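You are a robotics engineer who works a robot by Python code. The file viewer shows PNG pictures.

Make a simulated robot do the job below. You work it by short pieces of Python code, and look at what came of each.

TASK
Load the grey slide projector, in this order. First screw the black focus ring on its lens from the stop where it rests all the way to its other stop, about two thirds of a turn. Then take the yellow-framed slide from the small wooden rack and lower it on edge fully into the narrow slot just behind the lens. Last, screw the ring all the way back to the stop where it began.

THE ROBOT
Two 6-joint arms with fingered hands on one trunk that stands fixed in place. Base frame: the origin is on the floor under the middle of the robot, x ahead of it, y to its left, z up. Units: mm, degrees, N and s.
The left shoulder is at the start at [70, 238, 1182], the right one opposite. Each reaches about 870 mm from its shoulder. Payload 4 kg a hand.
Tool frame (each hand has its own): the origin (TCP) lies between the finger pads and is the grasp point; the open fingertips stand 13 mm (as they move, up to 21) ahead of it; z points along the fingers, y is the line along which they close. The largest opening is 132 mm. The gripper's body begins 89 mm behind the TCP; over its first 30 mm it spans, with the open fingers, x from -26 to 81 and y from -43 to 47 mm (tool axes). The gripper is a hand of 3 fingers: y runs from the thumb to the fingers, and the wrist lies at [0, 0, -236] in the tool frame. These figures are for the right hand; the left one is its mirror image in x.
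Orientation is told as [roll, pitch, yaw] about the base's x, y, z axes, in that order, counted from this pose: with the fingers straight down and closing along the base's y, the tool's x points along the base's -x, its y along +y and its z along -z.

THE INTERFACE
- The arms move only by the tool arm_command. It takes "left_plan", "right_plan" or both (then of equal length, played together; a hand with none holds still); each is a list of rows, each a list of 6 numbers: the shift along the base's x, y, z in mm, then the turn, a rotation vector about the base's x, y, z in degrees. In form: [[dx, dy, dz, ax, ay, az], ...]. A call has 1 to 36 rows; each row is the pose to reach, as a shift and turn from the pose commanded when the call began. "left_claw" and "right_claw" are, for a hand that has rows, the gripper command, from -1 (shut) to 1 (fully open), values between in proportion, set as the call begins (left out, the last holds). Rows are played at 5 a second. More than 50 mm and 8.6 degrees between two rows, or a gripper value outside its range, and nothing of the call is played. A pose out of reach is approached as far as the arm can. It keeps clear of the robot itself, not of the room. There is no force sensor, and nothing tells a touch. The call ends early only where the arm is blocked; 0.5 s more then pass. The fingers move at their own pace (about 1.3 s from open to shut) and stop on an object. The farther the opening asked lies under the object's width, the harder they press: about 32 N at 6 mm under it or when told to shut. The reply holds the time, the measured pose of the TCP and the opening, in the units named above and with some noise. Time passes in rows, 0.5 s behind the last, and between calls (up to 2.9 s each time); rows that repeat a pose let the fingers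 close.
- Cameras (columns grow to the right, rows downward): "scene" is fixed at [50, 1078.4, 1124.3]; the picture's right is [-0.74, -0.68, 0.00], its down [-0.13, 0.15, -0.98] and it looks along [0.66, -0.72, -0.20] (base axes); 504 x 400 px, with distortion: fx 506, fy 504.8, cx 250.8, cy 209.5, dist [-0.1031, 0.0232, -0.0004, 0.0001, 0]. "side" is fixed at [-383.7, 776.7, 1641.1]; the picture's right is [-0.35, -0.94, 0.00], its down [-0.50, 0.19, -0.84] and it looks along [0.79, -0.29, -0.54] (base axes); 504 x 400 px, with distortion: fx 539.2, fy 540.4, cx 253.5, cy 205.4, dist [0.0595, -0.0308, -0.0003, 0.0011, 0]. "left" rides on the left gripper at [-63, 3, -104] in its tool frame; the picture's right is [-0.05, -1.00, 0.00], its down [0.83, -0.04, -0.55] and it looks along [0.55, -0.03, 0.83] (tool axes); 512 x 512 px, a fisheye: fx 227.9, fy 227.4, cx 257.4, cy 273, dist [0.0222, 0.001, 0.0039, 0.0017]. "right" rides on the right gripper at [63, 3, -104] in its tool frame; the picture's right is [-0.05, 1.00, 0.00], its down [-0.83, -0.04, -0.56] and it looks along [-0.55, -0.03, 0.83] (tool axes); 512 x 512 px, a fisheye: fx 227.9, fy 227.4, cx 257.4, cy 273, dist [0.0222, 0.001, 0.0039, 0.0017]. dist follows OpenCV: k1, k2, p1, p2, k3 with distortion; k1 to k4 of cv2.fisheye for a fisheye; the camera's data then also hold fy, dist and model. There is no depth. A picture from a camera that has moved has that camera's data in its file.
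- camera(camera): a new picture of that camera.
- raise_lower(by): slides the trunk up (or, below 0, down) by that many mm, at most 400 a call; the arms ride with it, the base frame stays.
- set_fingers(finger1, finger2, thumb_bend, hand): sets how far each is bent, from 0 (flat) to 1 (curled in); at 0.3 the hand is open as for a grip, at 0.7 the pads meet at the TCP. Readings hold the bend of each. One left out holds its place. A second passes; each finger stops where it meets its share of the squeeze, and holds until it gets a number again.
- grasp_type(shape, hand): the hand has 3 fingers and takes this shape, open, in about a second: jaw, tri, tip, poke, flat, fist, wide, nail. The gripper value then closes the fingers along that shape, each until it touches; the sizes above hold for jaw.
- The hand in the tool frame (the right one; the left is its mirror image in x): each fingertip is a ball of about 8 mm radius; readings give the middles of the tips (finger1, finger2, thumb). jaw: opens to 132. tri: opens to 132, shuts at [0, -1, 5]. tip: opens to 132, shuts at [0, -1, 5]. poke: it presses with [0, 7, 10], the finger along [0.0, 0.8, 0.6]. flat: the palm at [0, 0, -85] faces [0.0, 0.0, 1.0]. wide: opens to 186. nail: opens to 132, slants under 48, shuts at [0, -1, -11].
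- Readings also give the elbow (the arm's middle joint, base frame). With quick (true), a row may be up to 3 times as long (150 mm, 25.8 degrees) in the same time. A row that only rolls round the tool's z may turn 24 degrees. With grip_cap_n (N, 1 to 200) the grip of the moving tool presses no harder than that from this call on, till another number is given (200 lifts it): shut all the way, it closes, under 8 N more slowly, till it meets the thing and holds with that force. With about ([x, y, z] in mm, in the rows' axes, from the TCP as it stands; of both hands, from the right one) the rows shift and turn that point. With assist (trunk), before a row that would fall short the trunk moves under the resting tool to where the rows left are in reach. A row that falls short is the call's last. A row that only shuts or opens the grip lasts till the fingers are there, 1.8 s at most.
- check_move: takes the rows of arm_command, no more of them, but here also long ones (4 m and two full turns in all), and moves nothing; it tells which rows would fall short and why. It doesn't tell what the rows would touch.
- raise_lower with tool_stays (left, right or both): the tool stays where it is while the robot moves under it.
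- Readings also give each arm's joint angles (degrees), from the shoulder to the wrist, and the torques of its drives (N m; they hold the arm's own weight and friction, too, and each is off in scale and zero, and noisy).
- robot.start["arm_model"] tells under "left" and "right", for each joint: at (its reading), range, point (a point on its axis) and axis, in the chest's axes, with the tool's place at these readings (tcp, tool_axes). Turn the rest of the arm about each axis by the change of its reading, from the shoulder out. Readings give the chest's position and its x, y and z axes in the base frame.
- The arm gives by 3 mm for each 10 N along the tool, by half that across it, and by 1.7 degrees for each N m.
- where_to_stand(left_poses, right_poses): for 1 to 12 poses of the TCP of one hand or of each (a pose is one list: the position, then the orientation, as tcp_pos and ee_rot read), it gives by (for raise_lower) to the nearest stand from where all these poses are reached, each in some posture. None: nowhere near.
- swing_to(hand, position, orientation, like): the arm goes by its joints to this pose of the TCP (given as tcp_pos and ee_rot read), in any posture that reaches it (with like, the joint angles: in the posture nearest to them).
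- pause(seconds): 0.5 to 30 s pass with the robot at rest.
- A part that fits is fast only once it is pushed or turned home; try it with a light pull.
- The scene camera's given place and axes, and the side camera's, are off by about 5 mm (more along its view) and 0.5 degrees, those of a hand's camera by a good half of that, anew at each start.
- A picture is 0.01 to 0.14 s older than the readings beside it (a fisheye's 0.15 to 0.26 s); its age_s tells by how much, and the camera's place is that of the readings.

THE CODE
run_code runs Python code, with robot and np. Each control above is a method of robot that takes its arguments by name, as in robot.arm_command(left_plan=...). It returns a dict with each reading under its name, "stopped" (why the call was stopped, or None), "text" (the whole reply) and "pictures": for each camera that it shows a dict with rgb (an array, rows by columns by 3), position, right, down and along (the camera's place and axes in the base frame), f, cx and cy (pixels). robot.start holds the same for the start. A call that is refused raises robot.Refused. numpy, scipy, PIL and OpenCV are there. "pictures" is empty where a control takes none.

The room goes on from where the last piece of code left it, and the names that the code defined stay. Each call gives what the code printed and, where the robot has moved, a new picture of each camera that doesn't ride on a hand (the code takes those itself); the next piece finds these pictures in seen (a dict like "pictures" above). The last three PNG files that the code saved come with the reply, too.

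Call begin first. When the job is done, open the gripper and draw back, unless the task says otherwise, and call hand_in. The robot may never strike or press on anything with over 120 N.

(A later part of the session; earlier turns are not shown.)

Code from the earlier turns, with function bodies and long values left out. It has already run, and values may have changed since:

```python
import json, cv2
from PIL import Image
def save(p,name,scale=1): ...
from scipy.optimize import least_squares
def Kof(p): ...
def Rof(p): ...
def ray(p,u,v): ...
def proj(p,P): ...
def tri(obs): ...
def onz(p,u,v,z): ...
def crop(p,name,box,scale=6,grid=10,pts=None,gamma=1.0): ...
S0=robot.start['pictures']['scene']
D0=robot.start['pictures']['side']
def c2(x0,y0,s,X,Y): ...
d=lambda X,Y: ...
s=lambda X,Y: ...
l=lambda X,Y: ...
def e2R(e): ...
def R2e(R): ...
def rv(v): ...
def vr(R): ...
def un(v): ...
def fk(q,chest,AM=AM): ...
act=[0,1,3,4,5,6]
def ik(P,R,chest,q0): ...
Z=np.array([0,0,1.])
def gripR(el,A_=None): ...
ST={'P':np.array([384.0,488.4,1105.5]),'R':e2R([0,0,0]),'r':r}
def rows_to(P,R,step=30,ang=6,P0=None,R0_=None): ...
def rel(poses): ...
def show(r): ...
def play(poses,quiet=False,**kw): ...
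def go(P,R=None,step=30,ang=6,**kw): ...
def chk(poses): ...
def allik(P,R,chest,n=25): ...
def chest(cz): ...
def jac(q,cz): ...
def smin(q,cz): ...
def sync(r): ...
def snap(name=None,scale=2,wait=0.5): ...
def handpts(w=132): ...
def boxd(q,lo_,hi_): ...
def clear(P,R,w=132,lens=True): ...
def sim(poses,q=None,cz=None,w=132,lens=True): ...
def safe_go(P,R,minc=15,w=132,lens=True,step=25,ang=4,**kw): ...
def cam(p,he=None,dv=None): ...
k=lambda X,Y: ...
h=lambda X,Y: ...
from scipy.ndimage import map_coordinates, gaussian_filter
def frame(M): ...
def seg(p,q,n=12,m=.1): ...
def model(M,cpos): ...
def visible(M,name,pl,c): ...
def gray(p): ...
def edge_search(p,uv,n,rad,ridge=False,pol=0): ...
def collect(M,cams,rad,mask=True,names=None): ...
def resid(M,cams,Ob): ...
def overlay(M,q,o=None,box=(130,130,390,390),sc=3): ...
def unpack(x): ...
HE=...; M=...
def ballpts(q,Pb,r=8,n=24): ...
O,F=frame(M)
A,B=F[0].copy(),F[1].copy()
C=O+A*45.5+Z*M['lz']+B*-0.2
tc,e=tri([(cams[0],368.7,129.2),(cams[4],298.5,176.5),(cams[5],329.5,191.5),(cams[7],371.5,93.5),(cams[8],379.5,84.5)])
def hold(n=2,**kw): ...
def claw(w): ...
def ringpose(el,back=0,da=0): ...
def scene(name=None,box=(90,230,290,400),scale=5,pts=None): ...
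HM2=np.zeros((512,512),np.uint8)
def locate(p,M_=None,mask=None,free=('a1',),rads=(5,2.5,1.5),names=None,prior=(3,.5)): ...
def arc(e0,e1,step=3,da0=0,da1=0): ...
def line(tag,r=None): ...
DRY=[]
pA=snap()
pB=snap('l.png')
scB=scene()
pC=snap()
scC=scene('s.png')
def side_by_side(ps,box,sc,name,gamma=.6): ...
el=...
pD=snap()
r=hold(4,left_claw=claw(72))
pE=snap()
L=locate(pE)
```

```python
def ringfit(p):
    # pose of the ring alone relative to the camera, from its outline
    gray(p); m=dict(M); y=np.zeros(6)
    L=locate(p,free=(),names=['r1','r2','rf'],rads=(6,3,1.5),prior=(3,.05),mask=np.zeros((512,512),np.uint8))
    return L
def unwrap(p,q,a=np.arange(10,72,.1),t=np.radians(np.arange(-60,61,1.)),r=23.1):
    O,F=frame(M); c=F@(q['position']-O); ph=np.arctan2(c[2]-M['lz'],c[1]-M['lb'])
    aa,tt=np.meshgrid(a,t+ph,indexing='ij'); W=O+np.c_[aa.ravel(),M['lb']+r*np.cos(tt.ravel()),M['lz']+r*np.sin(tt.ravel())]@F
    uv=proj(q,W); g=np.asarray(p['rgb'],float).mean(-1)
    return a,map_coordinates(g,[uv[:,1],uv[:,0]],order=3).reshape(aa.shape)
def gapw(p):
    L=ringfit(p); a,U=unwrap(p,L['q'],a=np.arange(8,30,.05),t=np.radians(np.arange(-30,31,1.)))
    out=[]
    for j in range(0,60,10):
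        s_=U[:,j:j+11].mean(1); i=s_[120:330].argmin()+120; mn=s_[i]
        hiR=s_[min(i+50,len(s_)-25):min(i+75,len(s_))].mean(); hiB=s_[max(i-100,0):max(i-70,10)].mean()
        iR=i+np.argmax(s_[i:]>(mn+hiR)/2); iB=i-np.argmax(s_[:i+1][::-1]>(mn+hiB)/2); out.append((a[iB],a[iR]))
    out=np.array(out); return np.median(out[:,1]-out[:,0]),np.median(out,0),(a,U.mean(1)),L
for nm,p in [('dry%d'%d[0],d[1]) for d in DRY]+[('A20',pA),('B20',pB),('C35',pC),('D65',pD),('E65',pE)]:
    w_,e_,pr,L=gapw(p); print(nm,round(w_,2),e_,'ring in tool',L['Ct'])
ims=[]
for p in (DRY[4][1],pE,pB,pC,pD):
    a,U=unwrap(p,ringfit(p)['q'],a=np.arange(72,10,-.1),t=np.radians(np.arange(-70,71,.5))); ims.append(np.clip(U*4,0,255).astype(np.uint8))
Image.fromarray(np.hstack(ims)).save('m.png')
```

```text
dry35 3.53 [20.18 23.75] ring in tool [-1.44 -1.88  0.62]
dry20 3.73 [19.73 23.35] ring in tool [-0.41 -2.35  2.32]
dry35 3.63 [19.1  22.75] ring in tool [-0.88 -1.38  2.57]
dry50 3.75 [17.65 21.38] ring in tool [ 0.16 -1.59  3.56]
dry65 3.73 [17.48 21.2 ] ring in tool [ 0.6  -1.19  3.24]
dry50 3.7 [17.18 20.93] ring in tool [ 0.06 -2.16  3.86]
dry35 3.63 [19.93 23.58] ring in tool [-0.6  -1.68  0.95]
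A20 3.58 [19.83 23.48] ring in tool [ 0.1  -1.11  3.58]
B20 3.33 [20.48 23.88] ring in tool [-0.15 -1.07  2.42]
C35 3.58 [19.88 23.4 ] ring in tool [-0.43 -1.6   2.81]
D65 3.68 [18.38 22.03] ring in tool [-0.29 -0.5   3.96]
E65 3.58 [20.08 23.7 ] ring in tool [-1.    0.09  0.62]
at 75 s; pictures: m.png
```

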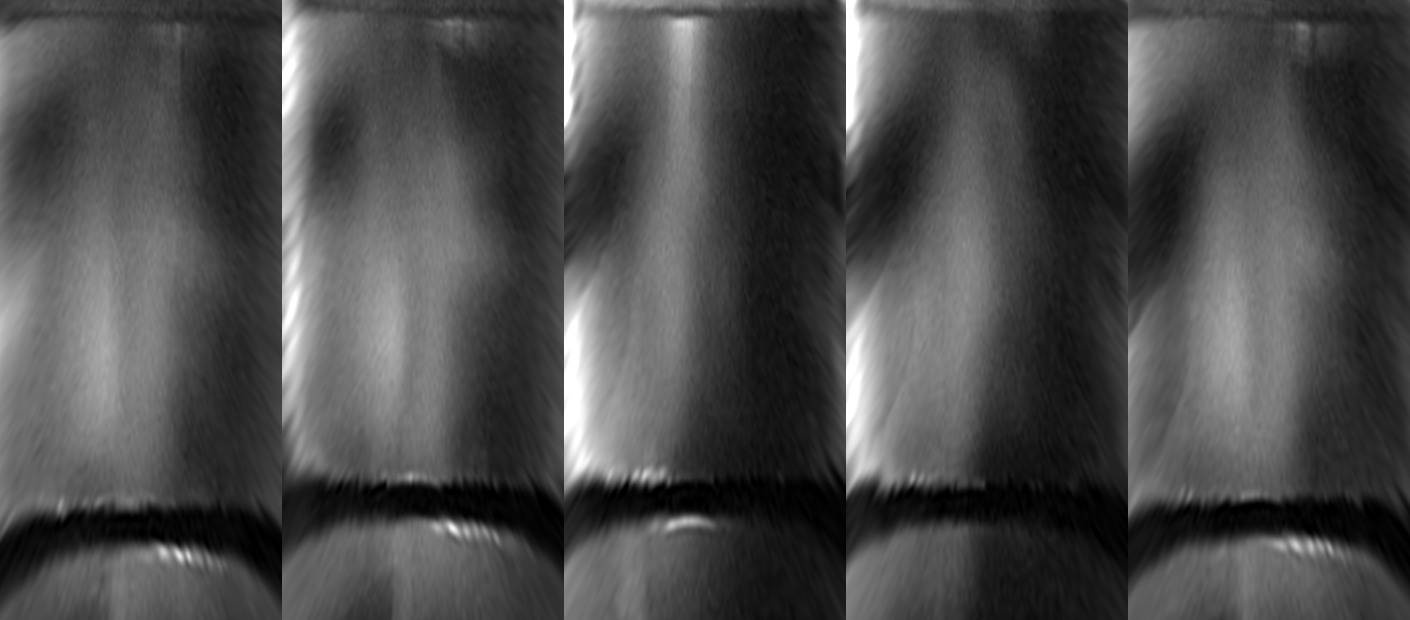

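```python
def avgpic(name,n=4):
    ps=[robot.camera(camera=name)['pictures'][name] for i in range(n)]
    p=dict(ps[0]); p['rgb']=np.mean([np.asarray(q['rgb'],float) for q in ps],axis=0); return p
def shift(p0,p1,mask,ch=None):
    def g(p):
        a=np.asarray(p['rgb'],float); return gaussian_filter(a,(.8,.8,0))
    a,b=g(p0),g(p1); ys,xs=np.nonzero(mask); xn=(xs-xs.mean())/20; yn=(ys-ys.mean())/20
    from scipy.ndimage import spline_filter
    bs=[spline_filter(b[...,c_]) for c_ in range(3)]
    def f(t):
        out=[]
        for c_ in range(3):
            v=map_coordinates(bs[c_],[ys+t[1],xs+t[0]],order=3,prefilter=False); u=a[ys,xs,c_]
            X=np.c_[v,v*0+1,xn,yn]; out.append(X@np.linalg.lstsq(X,u,rcond=None)[0]-u)
        return np.concatenate(out)
    return least_squares(f,[0.01,0.01],x_scale=1,diff_step=None,loss='soft_l1',f_scale=2).x
def circ(cx,cy,r0,r1):
    yy,xx=np.mgrid[:400,:504]; d=np.hypot(xx-cx,yy-cy); return (d>=r0)&(d<=r1)
def rect(x0,y0,x1,y1):
    m=np.zeros((400,504),bool); m[y0:y1,x0:x1]=1; return m
mS=circ(146,364,12,19); mSb=rect(92,350,118,388); mSv=rect(98,252,125,292)
mD=circ(102.5,316.5,0,10.5); mDb=rect(88,264,104,290)
def meas(tag,S=None,D=None):
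    S=avgpic('scene') if S is None else S
    a=shift(S0,S,mS); b=shift(S0,S,mSb)
    s=f'{tag} scene ring {a} body {b} diff {a-b}'
    if D is not False:
        D=avgpic('side') if D is None else D
        c=shift(D0,D,mD); s+=f' | side ring {c} body {shift(D0,D,mDb)}'
    print(s); return S,D
Pf=O+A*70.6+Z*M['lz']
print('px per mm',proj(S0,Pf+A)-proj(S0,Pf),proj(D0,Pf+A)-proj(D0,Pf))
meas('B',scB,False); meas('C',scC,False); S1,D1=meas('now')
side_by_side([S0,S1],(115,310,185,390),10,'m.png')
```

```text
px per mm [[-0.14  0.43]] [[-0.3   0.31]]
B scene ring [-0.04 -0.31] body [0.01 0.04] diff [-0.05 -0.36]
C scene ring [-0.02 -0.4 ] body [0.01 0.03] diff [-0.03 -0.43]
now scene ring [ 0.04 -0.06] body [0.   0.03] diff [ 0.03 -0.09] | side ring [0.06 0.05] body [-6.29  6.36]
at 75 s; pictures: m.png
```

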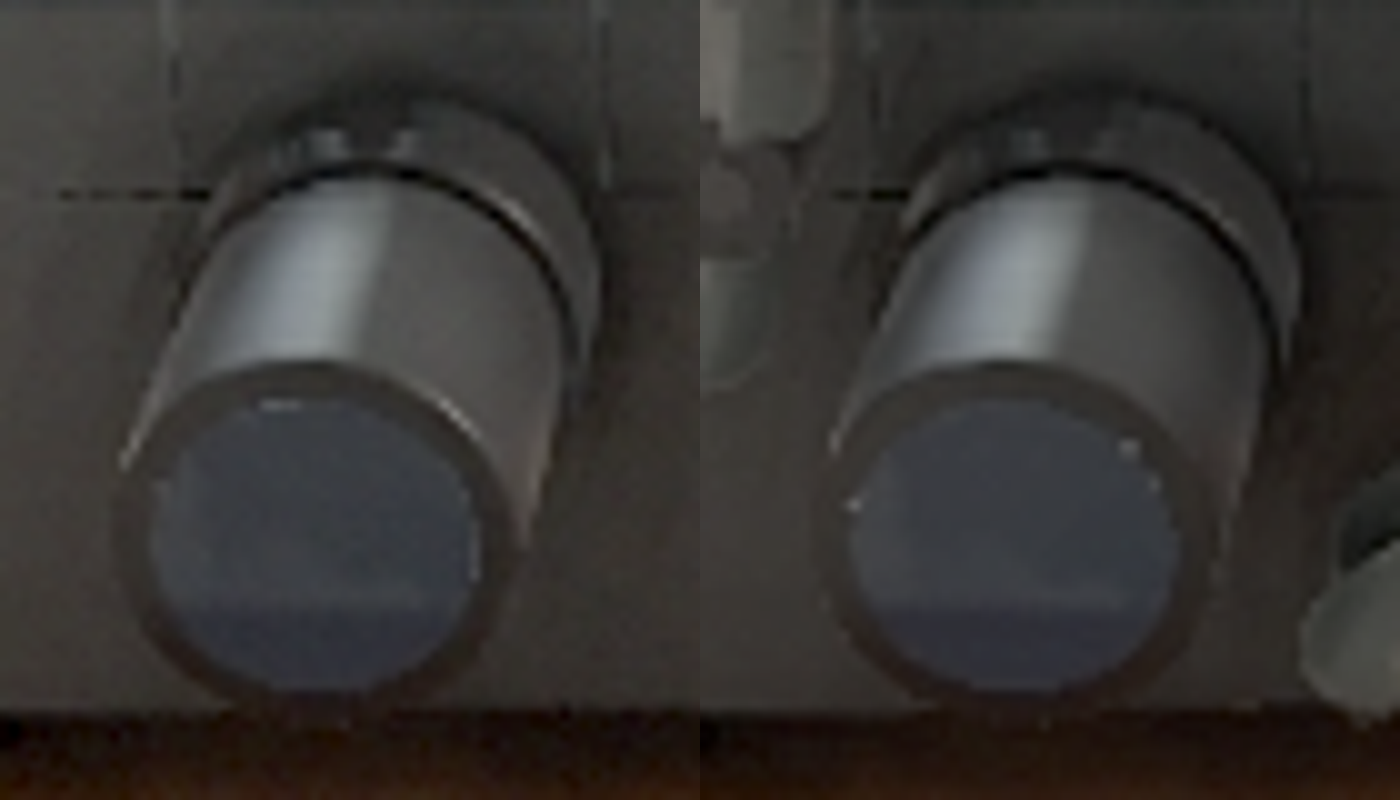

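```python
G=np.array([0,0.2,5.2])
play([ringpose(65)],quiet=True)
r=hold(6,left_claw=-1,grip_cap_n=10); r=robot.pause(seconds=.5); line('grip',r); print(r['left_fingertips'])
for e1 in (62,58,50,42,35,28,20):
    play(arc(el,e1,2),quiet=True); el=e1; line(el)
print('    ',ST['r']['left_fingertips'])
r=hold(4,left_claw=claw(72)); line('open')
play(arc(el,65,4),quiet=True); el=65; line('back')
pF=snap(); S2,D2=meas('now')
side_by_side([pE,pF],(190,180,345,380),5,'m.png')
```

```text
grip errT [0.7  1.35 0.88] rotABZ [-0.    0.1  -0.12] w 43.1 tq [10.16 13.21  3.72  0.05 -0.04  0.  ]
[[-12.3, 28.5, 5.1], [11.6, 27.9, 4.8], [-1.1, -30.7, 3.9]]
62 errT [0.7  1.85 1.01] rotABZ [ 0.2   0.1  -0.12] w 43.3 tq [ 9.1  13.58  3.79  0.31 -0.02  0.02]
58 errT [1.48 0.76 0.57] rotABZ [ 0.3   0.   -0.22] w 43.4 tq [ 8.77 13.89  3.26  0.22 -0.07  0.02]
50 errT [1.48 0.42 0.68] rotABZ [-0.1   0.1  -0.02] w 43.3 tq [ 7.37 15.51  3.12 -0.06  0.25  0.04]
42 errT [0.14 0.6  0.38] rotABZ [ 0.   -0.2  -0.22] w 43.3 tq [ 7.81 14.42  2.49 -0.14  0.3  -0.03]
35 errT [0.14 0.5  0.36] rotABZ [ 0.3  -0.2  -0.22] w 43.4 tq [ 6.   14.17  2.75 -0.28  0.2   0.04]
28 errT [ 0.5   0.45 -0.23] rotABZ [ 0.1   0.2  -0.12] w 43.3 tq [ 5.66 13.1   2.26 -0.28  0.01 -0.01]
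20 errT [-0.07  0.39  1.09] rotABZ [ 0.3  -0.1  -0.12] w 43.3 tq [ 5.35 12.59  2.57 -0.28  0.01  0.01]
     [[-12.3, 28.5, 5.1], [11.6, 27.9, 4.8], [-0.1, -31.8, 4.1]]
open errT [ 0.5  -0.94 -2.55] rotABZ [ 0.1  -0.2  -0.12] w 72.7 tq [ 6.27 13.86  2.82 -0.39 -0.07  0.  ]
back errT [0.85 2.76 0.23] rotABZ [ 0.3   0.1  -0.32] w 72.8 tq [10.95 13.24  3.83 -0.04  0.23 -0.03]
now scene ring [ 0.09 -0.06] body [0.01 0.01] diff [ 0.08 -0.07] | side ring [0.04 0.04] body [-5.69  6.64]
at 91 s; pictures: scene, side, m.png
```

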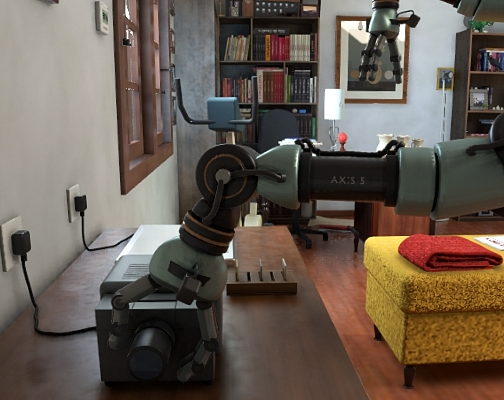

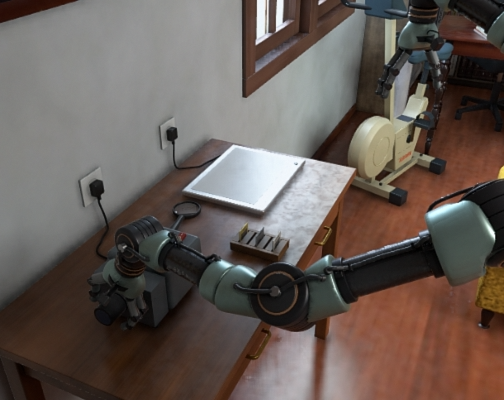

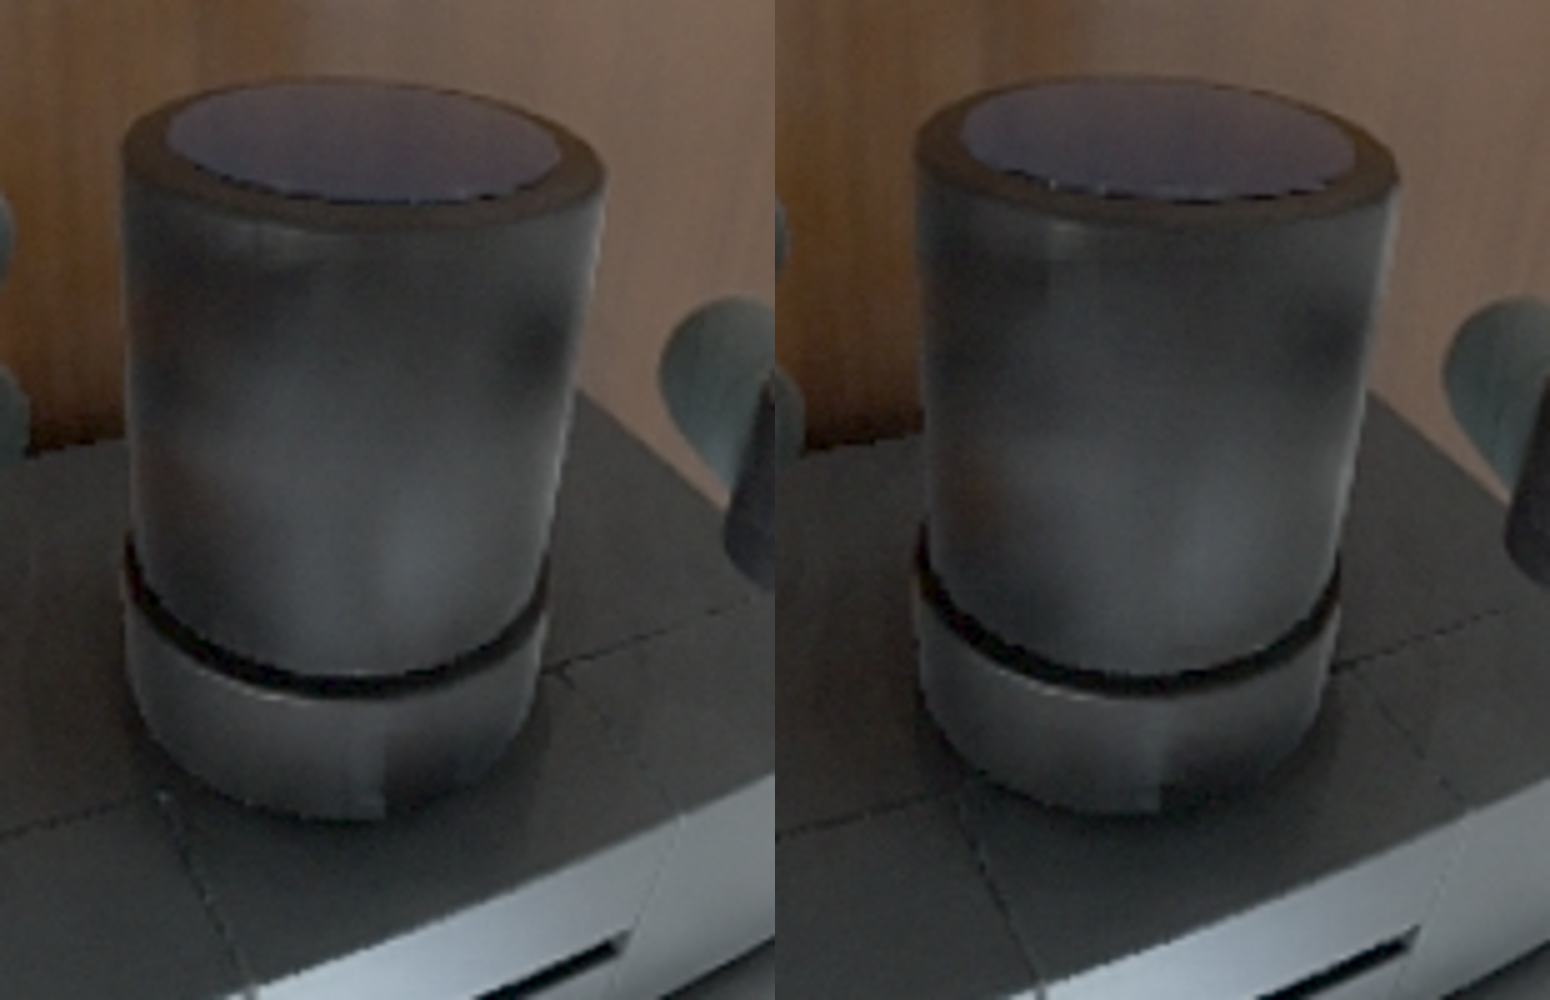

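```python
def snapavg(n=12):
    p=snap(); fr=[np.asarray(p['rgb'],float)]+[np.asarray(robot.camera(camera='left')['pictures']['left']['rgb'],float) for i in range(n-1)]
    p['rgb']=np.mean(fr,0); p['sd']=np.std(fr,0); return p
pG=snapavg(16); print('noise',pG['sd'][240:300,240:290].mean(),'level',pG['rgb'][240:300,240:290].mean())
def hp(p,box,sc=5,s=4,gain=30):
    g=np.asarray(p['rgb'],float).mean(-1); g=np.log(g+5); d=gaussian_filter(g,.6)-gaussian_filter(g,s)
    im=np.clip(128+d*gain*40,0,255).astype(np.uint8)
    return np.array(Image.fromarray(im).crop(box).resize(((box[2]-box[0])*sc,(box[3]-box[1])*sc),Image.BICUBIC))
bx=(210,185,325,350)
Image.fromarray(np.hstack([hp(p,bx,4) for p in (DRY[4][1],pE,pF,pG)])).save('m.png')
side_by_side([pG],bx,7,'a.png',gamma=.5)
d=(np.asarray(S2['rgb'],float)-np.asarray(S1['rgb'],float))
Image.fromarray(np.clip(128+d*12,0,255).astype(np.uint8)).crop((95,290,215,395)).resize((960,840),Image.BICUBIC).save('s.png')
```

```text
noise 1.9285730065449527 level 25.765208333333334
at 92 s; pictures: scene, side, m.png, a.png, s.png
```

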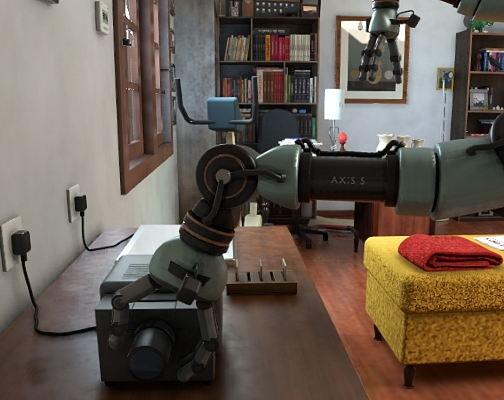

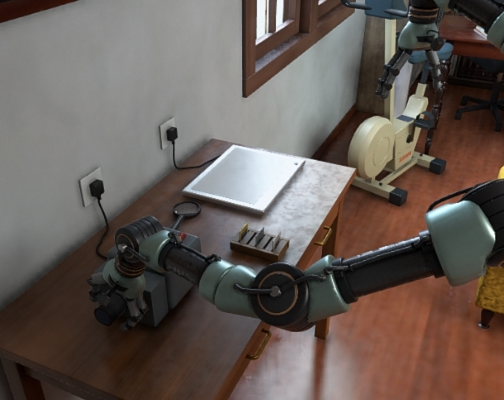

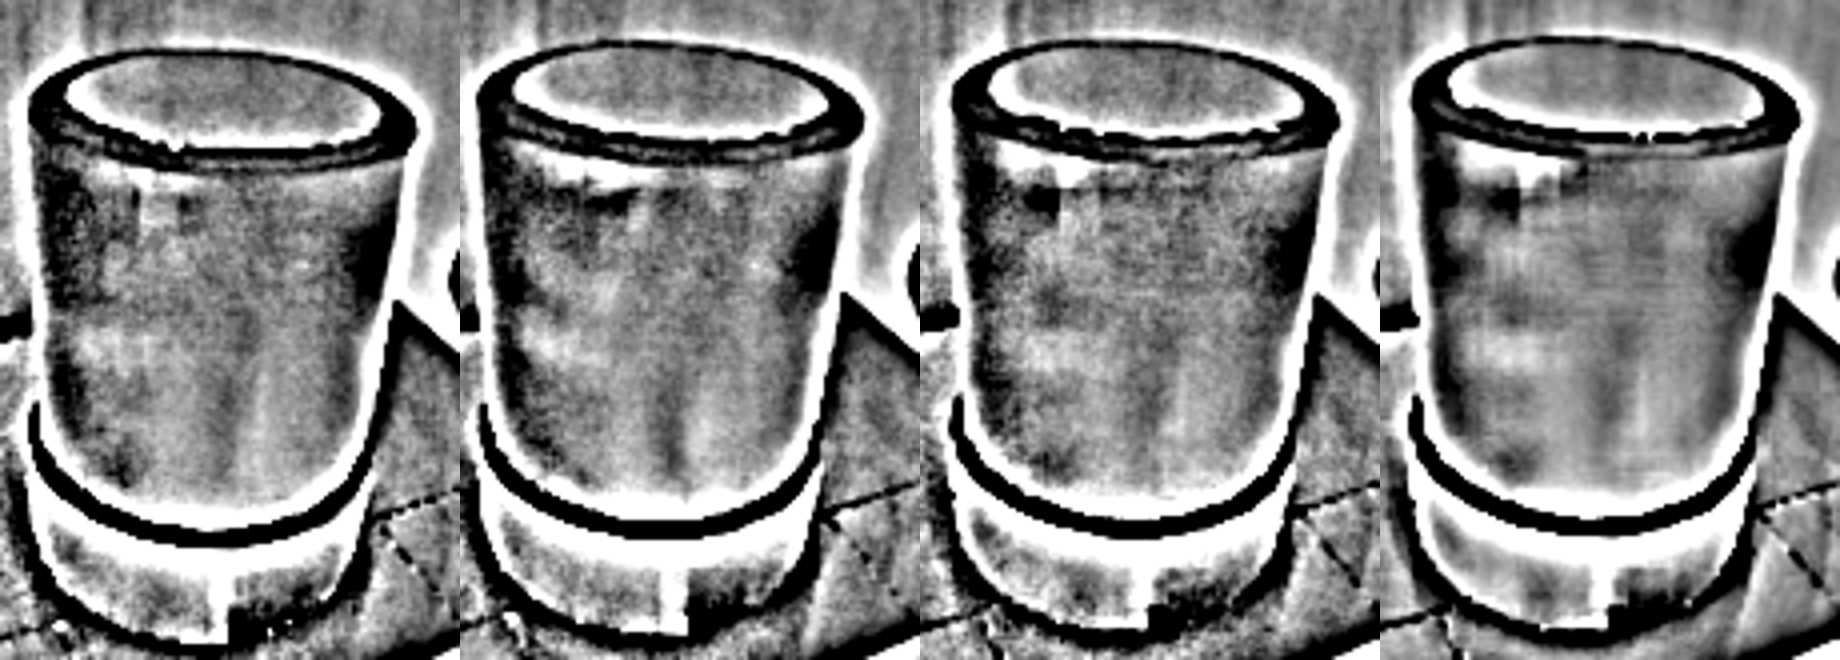

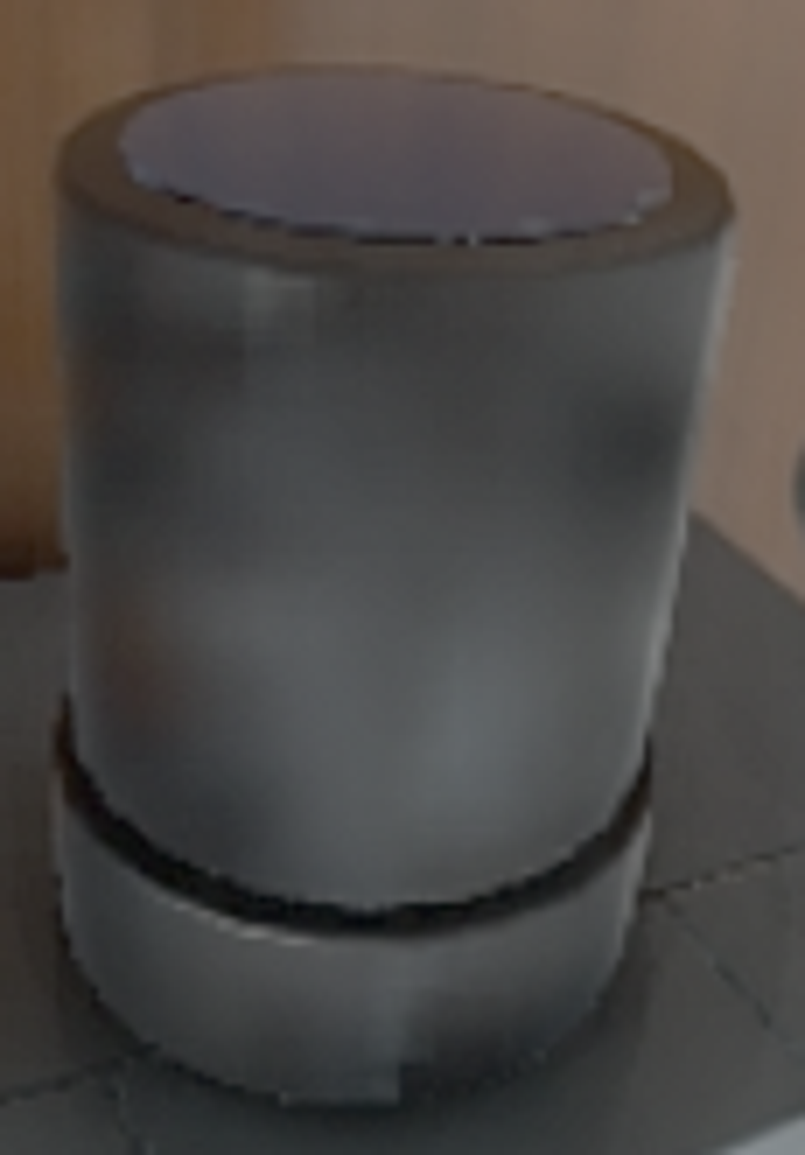

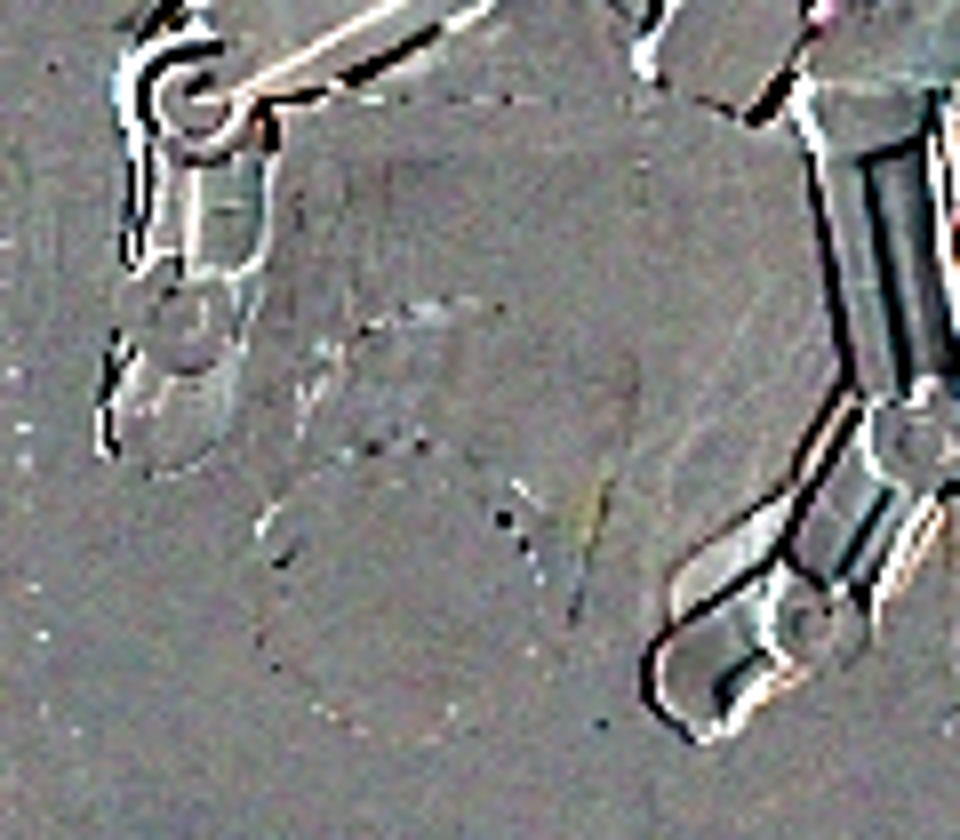

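```python
def rect5(x0,y0,x1,y1):
    m=np.zeros((512,512),bool); m[y0:y1,x0:x1]=1; return m
save(pD,'l.png',2)
tcw=tc
for a_,b_,nm in ((pE,pD,'E->D'),(pE,pF,'E->F'),(pA,pB,'A->B')):
    uv=proj(cam(a_),tcw)[0]; u,v=int(uv[0]),int(uv[1])
    print(nm,'corner',uv,'shift',shift(a_,b_,rect5(u-18,v-12,u+14,v+22)),'predicted',proj(cam(b_),tcw)[0]-uv,'dP tool',(b_['P']-a_['P'])@a_['R'],'dR',F@vr(b_['R']@a_['R'].T),'dq',b_['q']-a_['q'])
```

```text
E->D corner [424.57 116.87] shift [0.3  0.29] predicted [-0.56  0.69] dP tool [-1.06  0.08 -2.35] dR [ 0.1 -0.1  0. ] dq [ 0.   0.   0.   0.   0.1 -0.1 -0.1]
E->F corner [424.57 116.87] shift [ 1.78 -0.11] predicted [2.23 0.31] dP tool [0.37 2.28 0.37] dR [ 0.2 -0.1  0. ] dq [-0.4  0.1  0.   0.4  0.3 -0.1  0.2]
A->B corner [277.65  97.6 ] shift [ 0.09 -0.1 ] predicted [ 0.   -0.08] dP tool [ 0.07 -0.03  0.37] dR [0. 0. 0.] dq [ 0.   0.   0.   0.   0.   0.1 -0.1]
at 92 s; pictures: l.png
```

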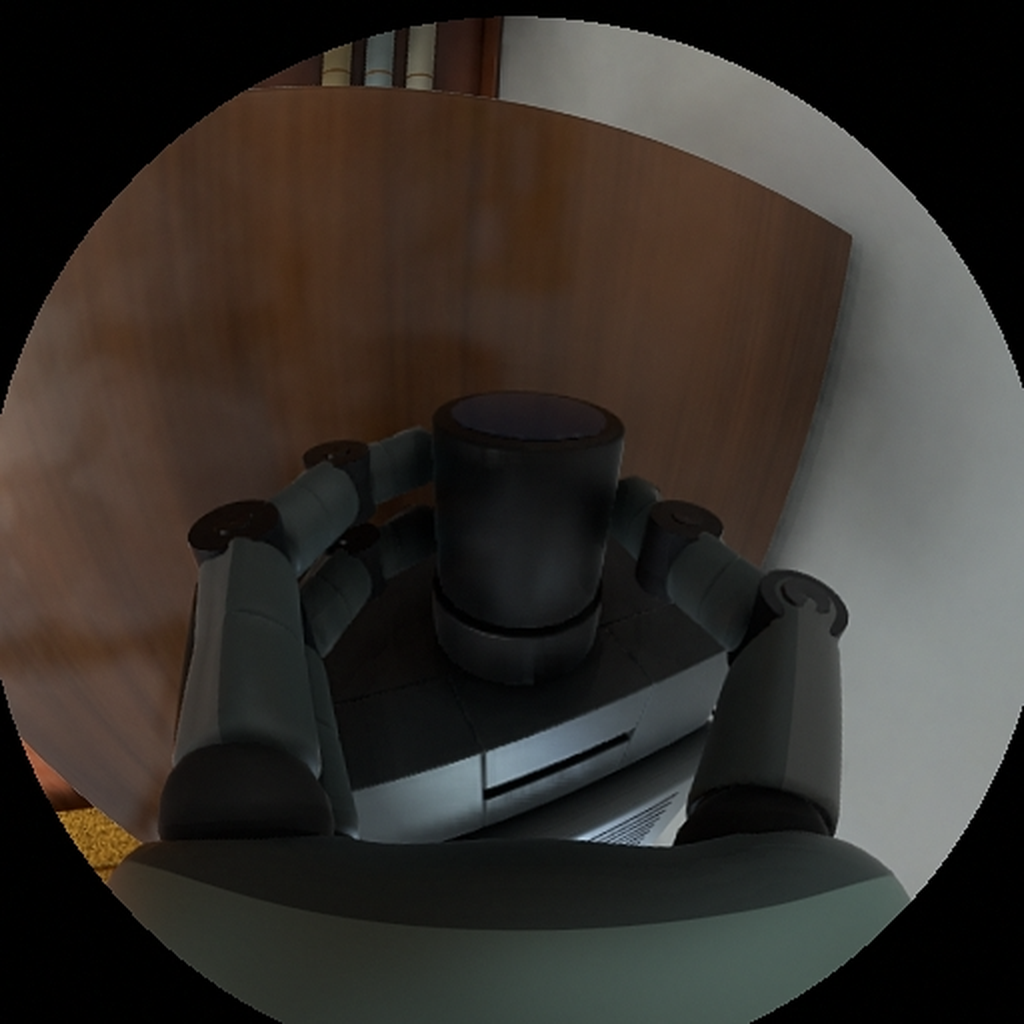

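```python
def line(tag,r=None):
    r=ST['r'] if r is None else r
    P=np.array(r['left_tcp_pos']); R=e2R(r['left_ee_rot']); q=np.array(r['left_joint angles']); Pk,Rk,_=fk(q,np.array(r['chest position']))
    ra=F@vr(R@ST['R'].T)
    print(tag,'errT',(P-ST['P'])@ST['R'],'rotABZ',ra,'fkA',round(float(A@vr(Rk@ST['R'].T)),2),'w',r['left_width'],'tq',np.array(r['left_joint torques'])[act])
    return ra[0]
play(arc(65,62),quiet=True); el=62; line('open')
r=hold(6,left_claw=-1,grip_cap_n=12); line('grip',r)
for e1 in (60,58,56,54,51,48):
    play(arc(el,e1,1),quiet=True); el=e1; line(el)
r=robot.pause(seconds=1); line('rest',r); print(r['left_fingertips'])
pH=snap(); sc=scene('s.png'); meas('held',sc,False)
r=hold(4,left_claw=claw(72)); line('open')
pI=snap()
uv=proj(cam(pI),tc)[0]; u,v=int(uv[0]),int(uv[1]); print(shift(pI,pH,rect5(u-18,v-12,u+14,v+22)))
```

```text
open errT [-0.85  0.56 -0.23] rotABZ [ 0.2  -0.1  -0.12] fkA -0.16 w 72.8 tq [10.67 13.72  3.57 -0.1   0.3  -0.04]
grip errT [0.07 1.87 0.88] rotABZ [ 0.2  -0.1  -0.02] fkA -0.12 w 43.0 tq [ 9.72 13.85  3.5   0.04 -0.13  0.  ]
60 errT [0.07 2.06 0.86] rotABZ [ 0.3  -0.2  -0.02] fkA -0.08 w 43.1 tq [ 8.59 14.23  3.37  0.14 -0.24  0.03]
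58 errT [0.35 1.54 0.2 ] rotABZ [ 0.6   0.3  -0.02] fkA 0.29 w 43.0 tq [ 8.8  14.02  3.88  0.31  0.03  0.01]
56 errT [0.21 1.66 0.08] rotABZ [ 0.4   0.1  -0.02] fkA -0.03 w 43.0 tq [ 8.72 15.25  3.22 -0.25  0.19  0.03]
54 errT [0.28 1.65 0.16] rotABZ [0.7  0.1  0.18] fkA 0.25 w 43.0 tq [ 8.27 15.22  3.36 -0.18  0.34  0.03]
51 errT [-0.14  1.95 -0.11] rotABZ [ 0.9  -0.3   0.08] fkA 0.37 w 43.1 tq [ 8.14 15.95  3.41 -0.22  0.62  0.05]
48 errT [-0.57  0.72  1.07] rotABZ [ 0.8  -0.    0.08] fkA 0.46 w 43.0 tq [ 8.06 15.03  3.89 -0.21  0.58  0.04]
rest errT [-0.57  0.72  1.07] rotABZ [0.8  0.1  0.08] fkA 0.38 w 43.0 tq [ 8.33 14.86  3.91  0.    0.52 -0.02]
[[-12.2, 27.3, 4.1], [11.9, 26.4, 3.9], [1.1, -31.9, 4.4]]
held scene ring [ 0.08 -0.15] body [0.02 0.02] diff [ 0.06 -0.18]
open errT [-0.35  0.4  -1.08] rotABZ [ 0.1  -0.1   0.08] fkA -0.26 w 70.6 tq [ 8.24 15.32  2.71 -0.26  0.37  0.  ]
[2.82 0.48]
at 104 s; pictures: scene, side, s.png
```

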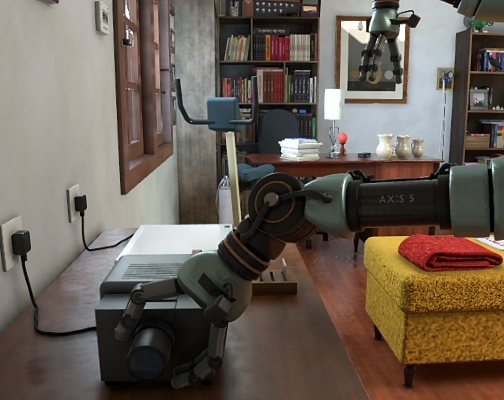

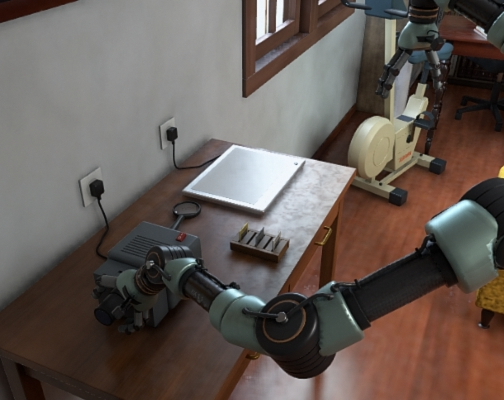

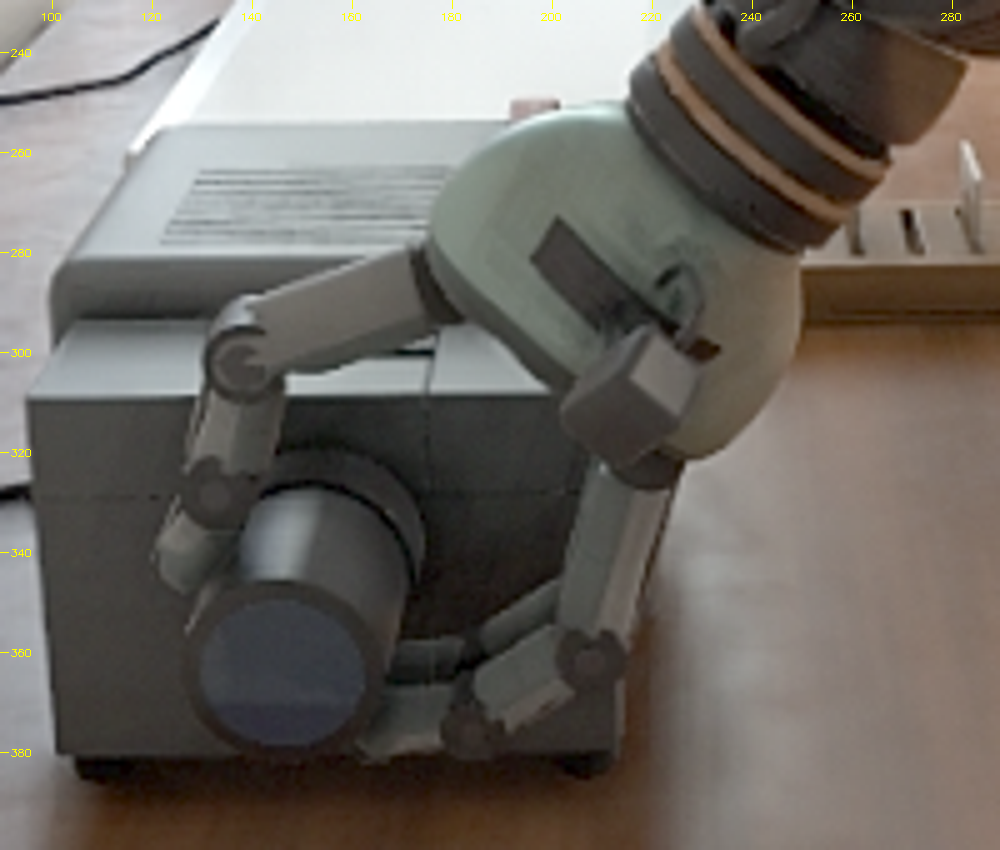

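```python
def lag(r=None):
    r=ST['r'] if r is None else r
    return float(A@vr(e2R(r['left_ee_rot'])@ST['R'].T))
def stroke(e0,e1,cap=12,piece=7.5,thr=.5,extra=1):
    global el
    if abs(el-e0)>.01: play(arc(el,e0,4),quiet=True); el=e0
    l0=lag(); r=hold(6,left_claw=-1,grip_cap_n=cap); w=r['left_width']
    assert 41<w<47,w
    n=int(round(abs(e1-e0)/piece)); ls=[]; hit=0; sg=np.sign(e1-e0)
    for e in np.linspace(e0,e1,n+1)[1:]:
        play(arc(el,e,1.5),quiet=True); el=e; ls.append(lag())
        if -sg*(ls[-1]-.1)>thr: hit+=1
        if hit>extra: break
    tips=ST['r']['left_fingertips']; w2=ST['r']['left_width']; pa=snap()
    r=hold(4,left_claw=claw(72)); pb=snap()
    uv=proj(cam(pb),tc)[0]; u,v=int(uv[0]),int(uv[1])
    print(f'stroke {e0}->{el:.1f} lag0 {l0:.1f} lags',np.array(ls).round(1),'released',round(lag(),1),'bg shift',shift(pb,pa,rect5(u-18,v-12,u+14,v+22)),'w',w,w2,'tips',tips)
    return hit,pa,pb
for i in range(3):
    hit,pa,pb=stroke(20,65); S_,_=meas('  ',None,False)
    if hit: break
side_by_side([pG,pb],(190,180,345,380),5,'m.png')
```

```text
stroke 20->65.0 lag0 -0.1 lags [-0.   0.2 -0.   0.1 -0.   0.3] released 0.2 bg shift [ 0.12 -0.47] w 42.8 43.2 tips [[-12.1, 27.7, 4.9], [12.5, 26.7, 4.8], [0.7, -31.4, 4.1]]
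   scene ring [ 0.09 -0.05] body [0.02 0.02] diff [ 0.07 -0.07]
stroke 20->65.0 lag0 0.2 lags [0.2 0.2 0.2 0.1 0.1 0.2] released 0.1 bg shift [-0.26  0.22] w 43.6 43.2 tips [[-11.9, 27.8, 5.3], [11.6, 27.1, 5.0], [0.3, -31.7, 4.0]]
   scene ring [ 0.02 -0.05] body [0.01 0.02] diff [ 0.01 -0.07]
stroke 20->65.0 lag0 0.2 lags [ 0.   0.1 -0.   0.1  0.4  0.5] released 0.4 bg shift [ 0.5  -0.92] w 42.9 42.8 tips [[-12.4, 26.3, 5.4], [11.9, 27.0, 5.0], [-0.2, -33.0, 4.0]]
   scene ring [-0.03 -0.04] body [0.   0.04] diff [-0.03 -0.08]
at 152 s; pictures: scene, side, m.png
```

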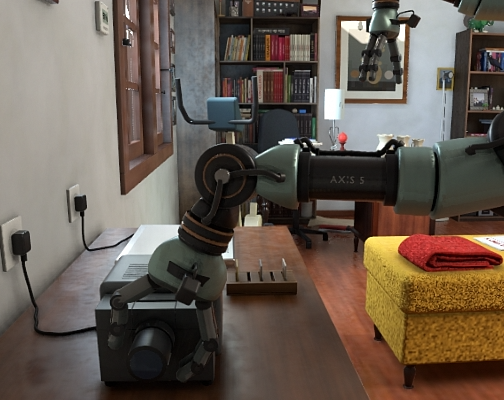

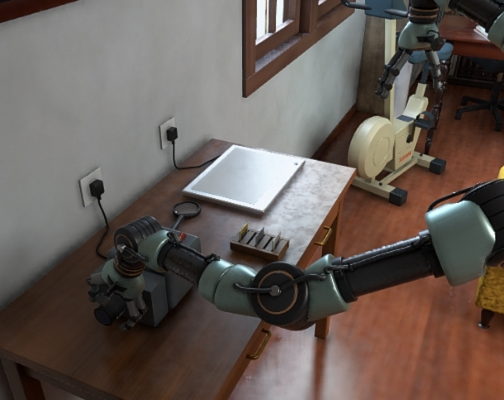

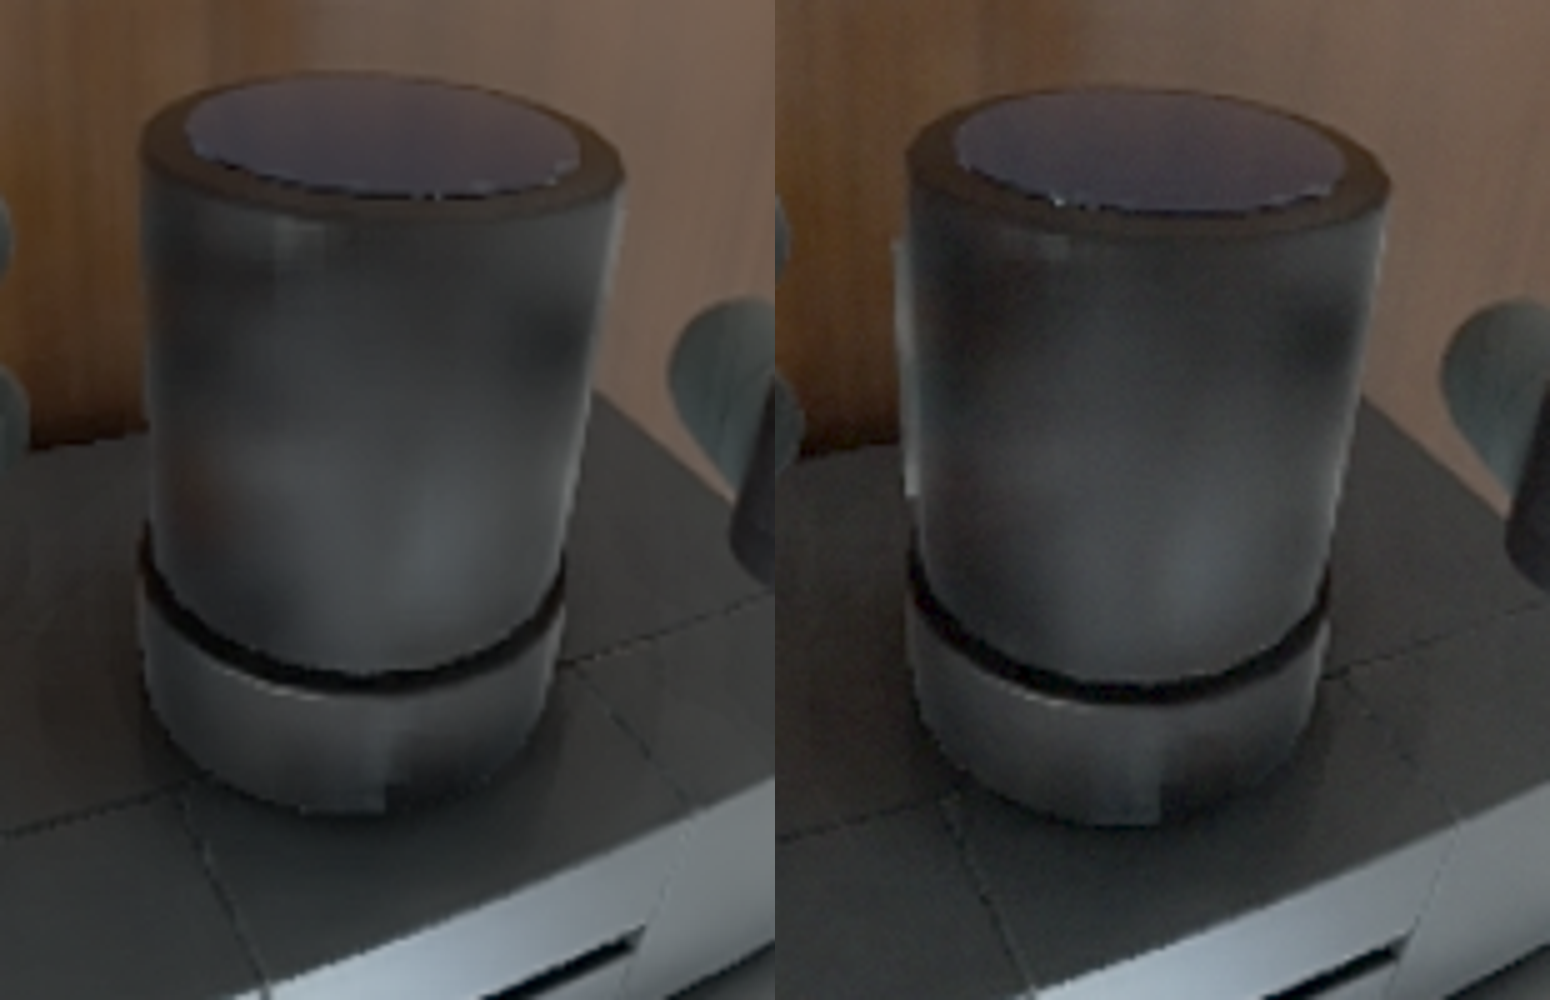

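```python
def rib(p,name=None):
    q=cam(p); O,F=frame(M); c=F@(q['position']-O); ph=np.degrees(np.arctan2(c[2]-M['lz'],-(c[1]-M['lb'])))
    t=np.arange(ph-80,ph+80,.25); a=np.arange(35,58,1.); aa,tt=np.meshgrid(a,np.radians(t),indexing='ij'); r=23.8
    W=O+np.c_[aa.ravel(),M['lb']-r*np.cos(tt.ravel()),M['lz']+r*np.sin(tt.ravel())]@F
    uv=proj(q,W); g=np.asarray(p['rgb'],float).min(-1); s_=map_coordinates(g,[uv[:,1],uv[:,0]],order=1).reshape(aa.shape).mean(0)
    s2=s_-gaussian_filter(s_,30); s2[:30]=0; s2[-50:]=0; i=s2.argmax(); m=(np.abs(t-t[i])<8)&(s2>s2[i]/2)
    return round(float(t[m].mean()),1),round(float(s2[i]),1)
ps=[]
for i in range(2):
    hit,pa,pb=stroke(20,65); print('   rib',rib(pa),rib(pb)); ps.append(pb)
    if hit: break
side_by_side(ps,(190,180,345,380),5,'m.png')
```

```text
stroke 20->65.0 lag0 0.3 lags [ 0.  -0.1  0.1  0.1  0.1  0.2] released 0.2 bg shift [-0.37  0.14] w 43.2 43.9 tips [[-12.7, 28.7, 5.0], [11.7, 28.4, 4.9], [0.0, -31.8, 3.7]]
   rib (23.7, 29.9) (22.5, 36.5)
stroke 20->65.0 lag0 0.3 lags [ 0.1  0.   0.3 -0.1  0.   0.4] released 0.2 bg shift [0.15 0.25] w 42.6 43.2 tips [[-11.7, 26.2, 5.0], [11.1, 27.1, 3.9], [0.3, -31.8, 3.7]]
   rib (71.6, 52.6) (70.8, 54.3)
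at 185 s; pictures: scene, side, m.png
```

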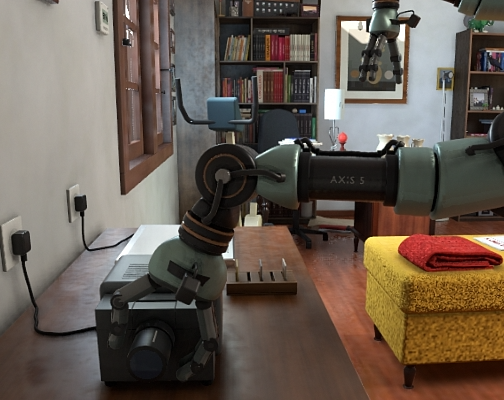

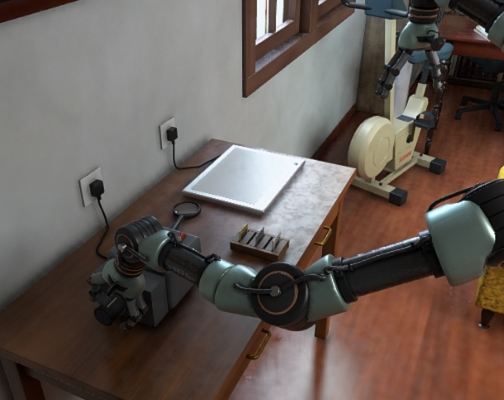

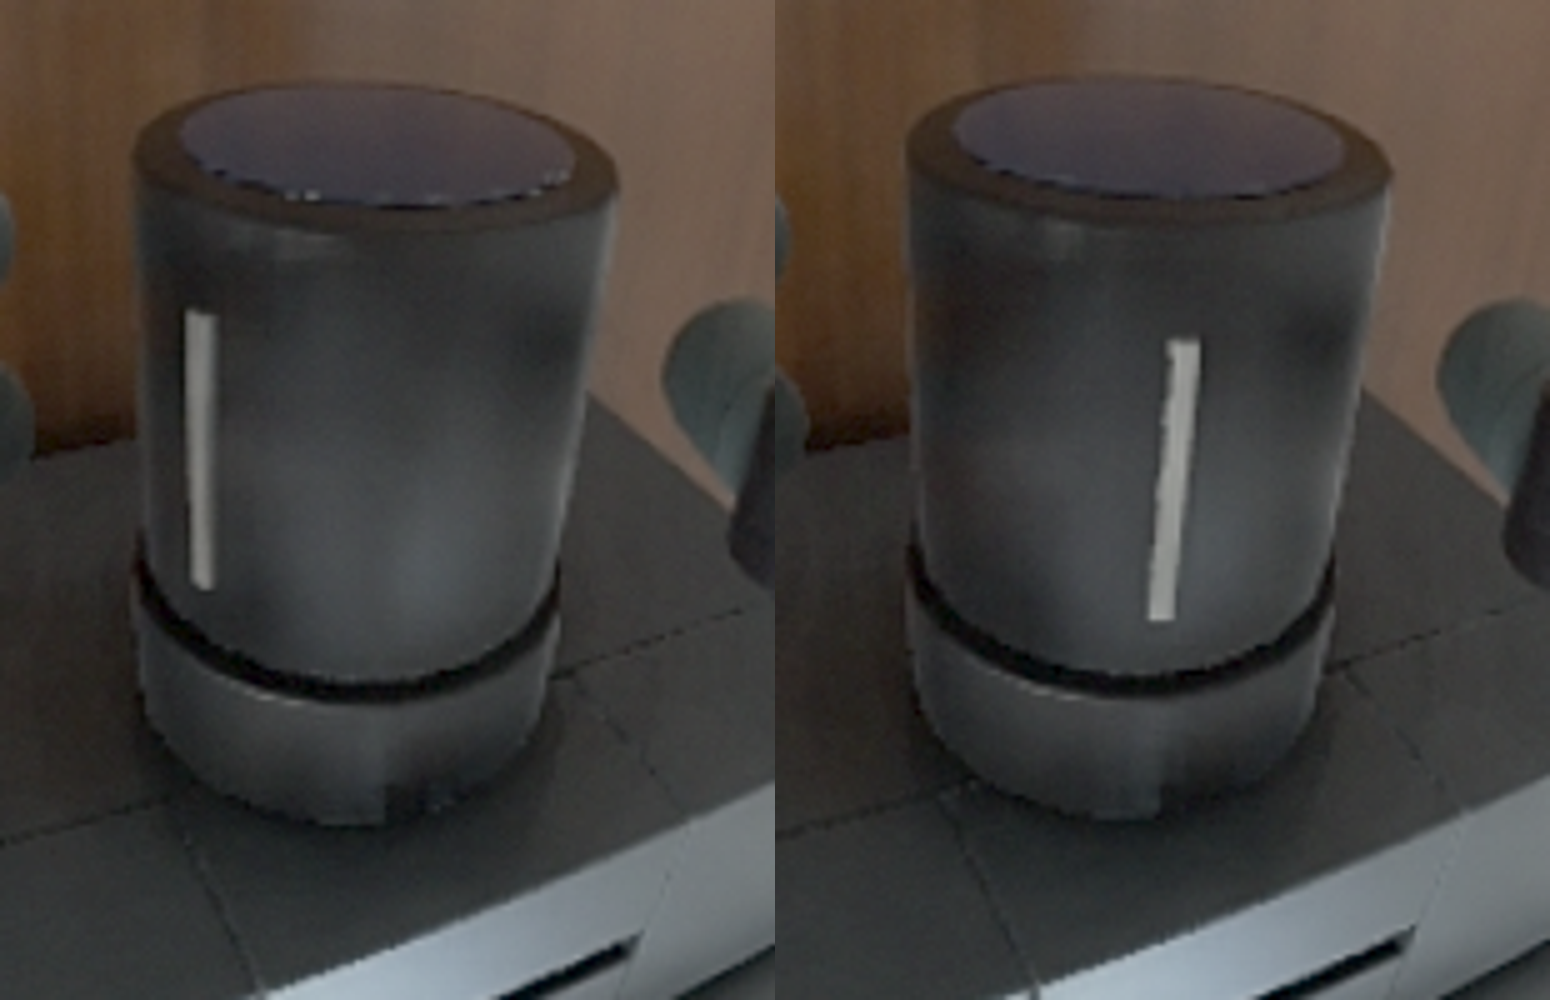

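```python
play(arc(el,30,4),quiet=True); el=30
p=snap(); print('open',rib(p),round(lag(),1))
r=hold(6,left_claw=-1,grip_cap_n=12); p=snap(); print('grip',rib(p),round(lag(),1),r['left_width'])
hit=0
for e in np.arange(34,66,4):
    play(arc(el,e,1),quiet=True); el=e; p=snap(); print(el,rib(p),round(lag(),1))
    if lag()<-.4: hit+=1
    if hit>=2: break
pa=p; sc=scene('s.png'); meas('held',sc,False)
r=hold(4,left_claw=claw(72)); pb=snap(); print('released',rib(pb),round(lag(),1))
side_by_side([pa,pb],(190,180,345,380),5,'m.png')
```

```text
open (78.0, 37.9) 0.2
grip (77.1, 31.4) 0.2 43.4
34 (80.1, 33.6) -0.1
38 (94.5, 22.5) -0.0
42 (97.2, 24.3) 0.1
46 (94.6, 31.1) -0.1
50 (88.8, 36.2) 0.0
54 (88.9, 39.2) -0.6
58 (93.5, 42.4) -0.2
62 (93.6, 48.0) -0.4
held scene ring [-0.06 -0.1 ] body [-0.02  0.04] diff [-0.04 -0.14]
released (95.0, 45.6) 0.0
at 207 s; pictures: scene, side, s.png, m.png
```

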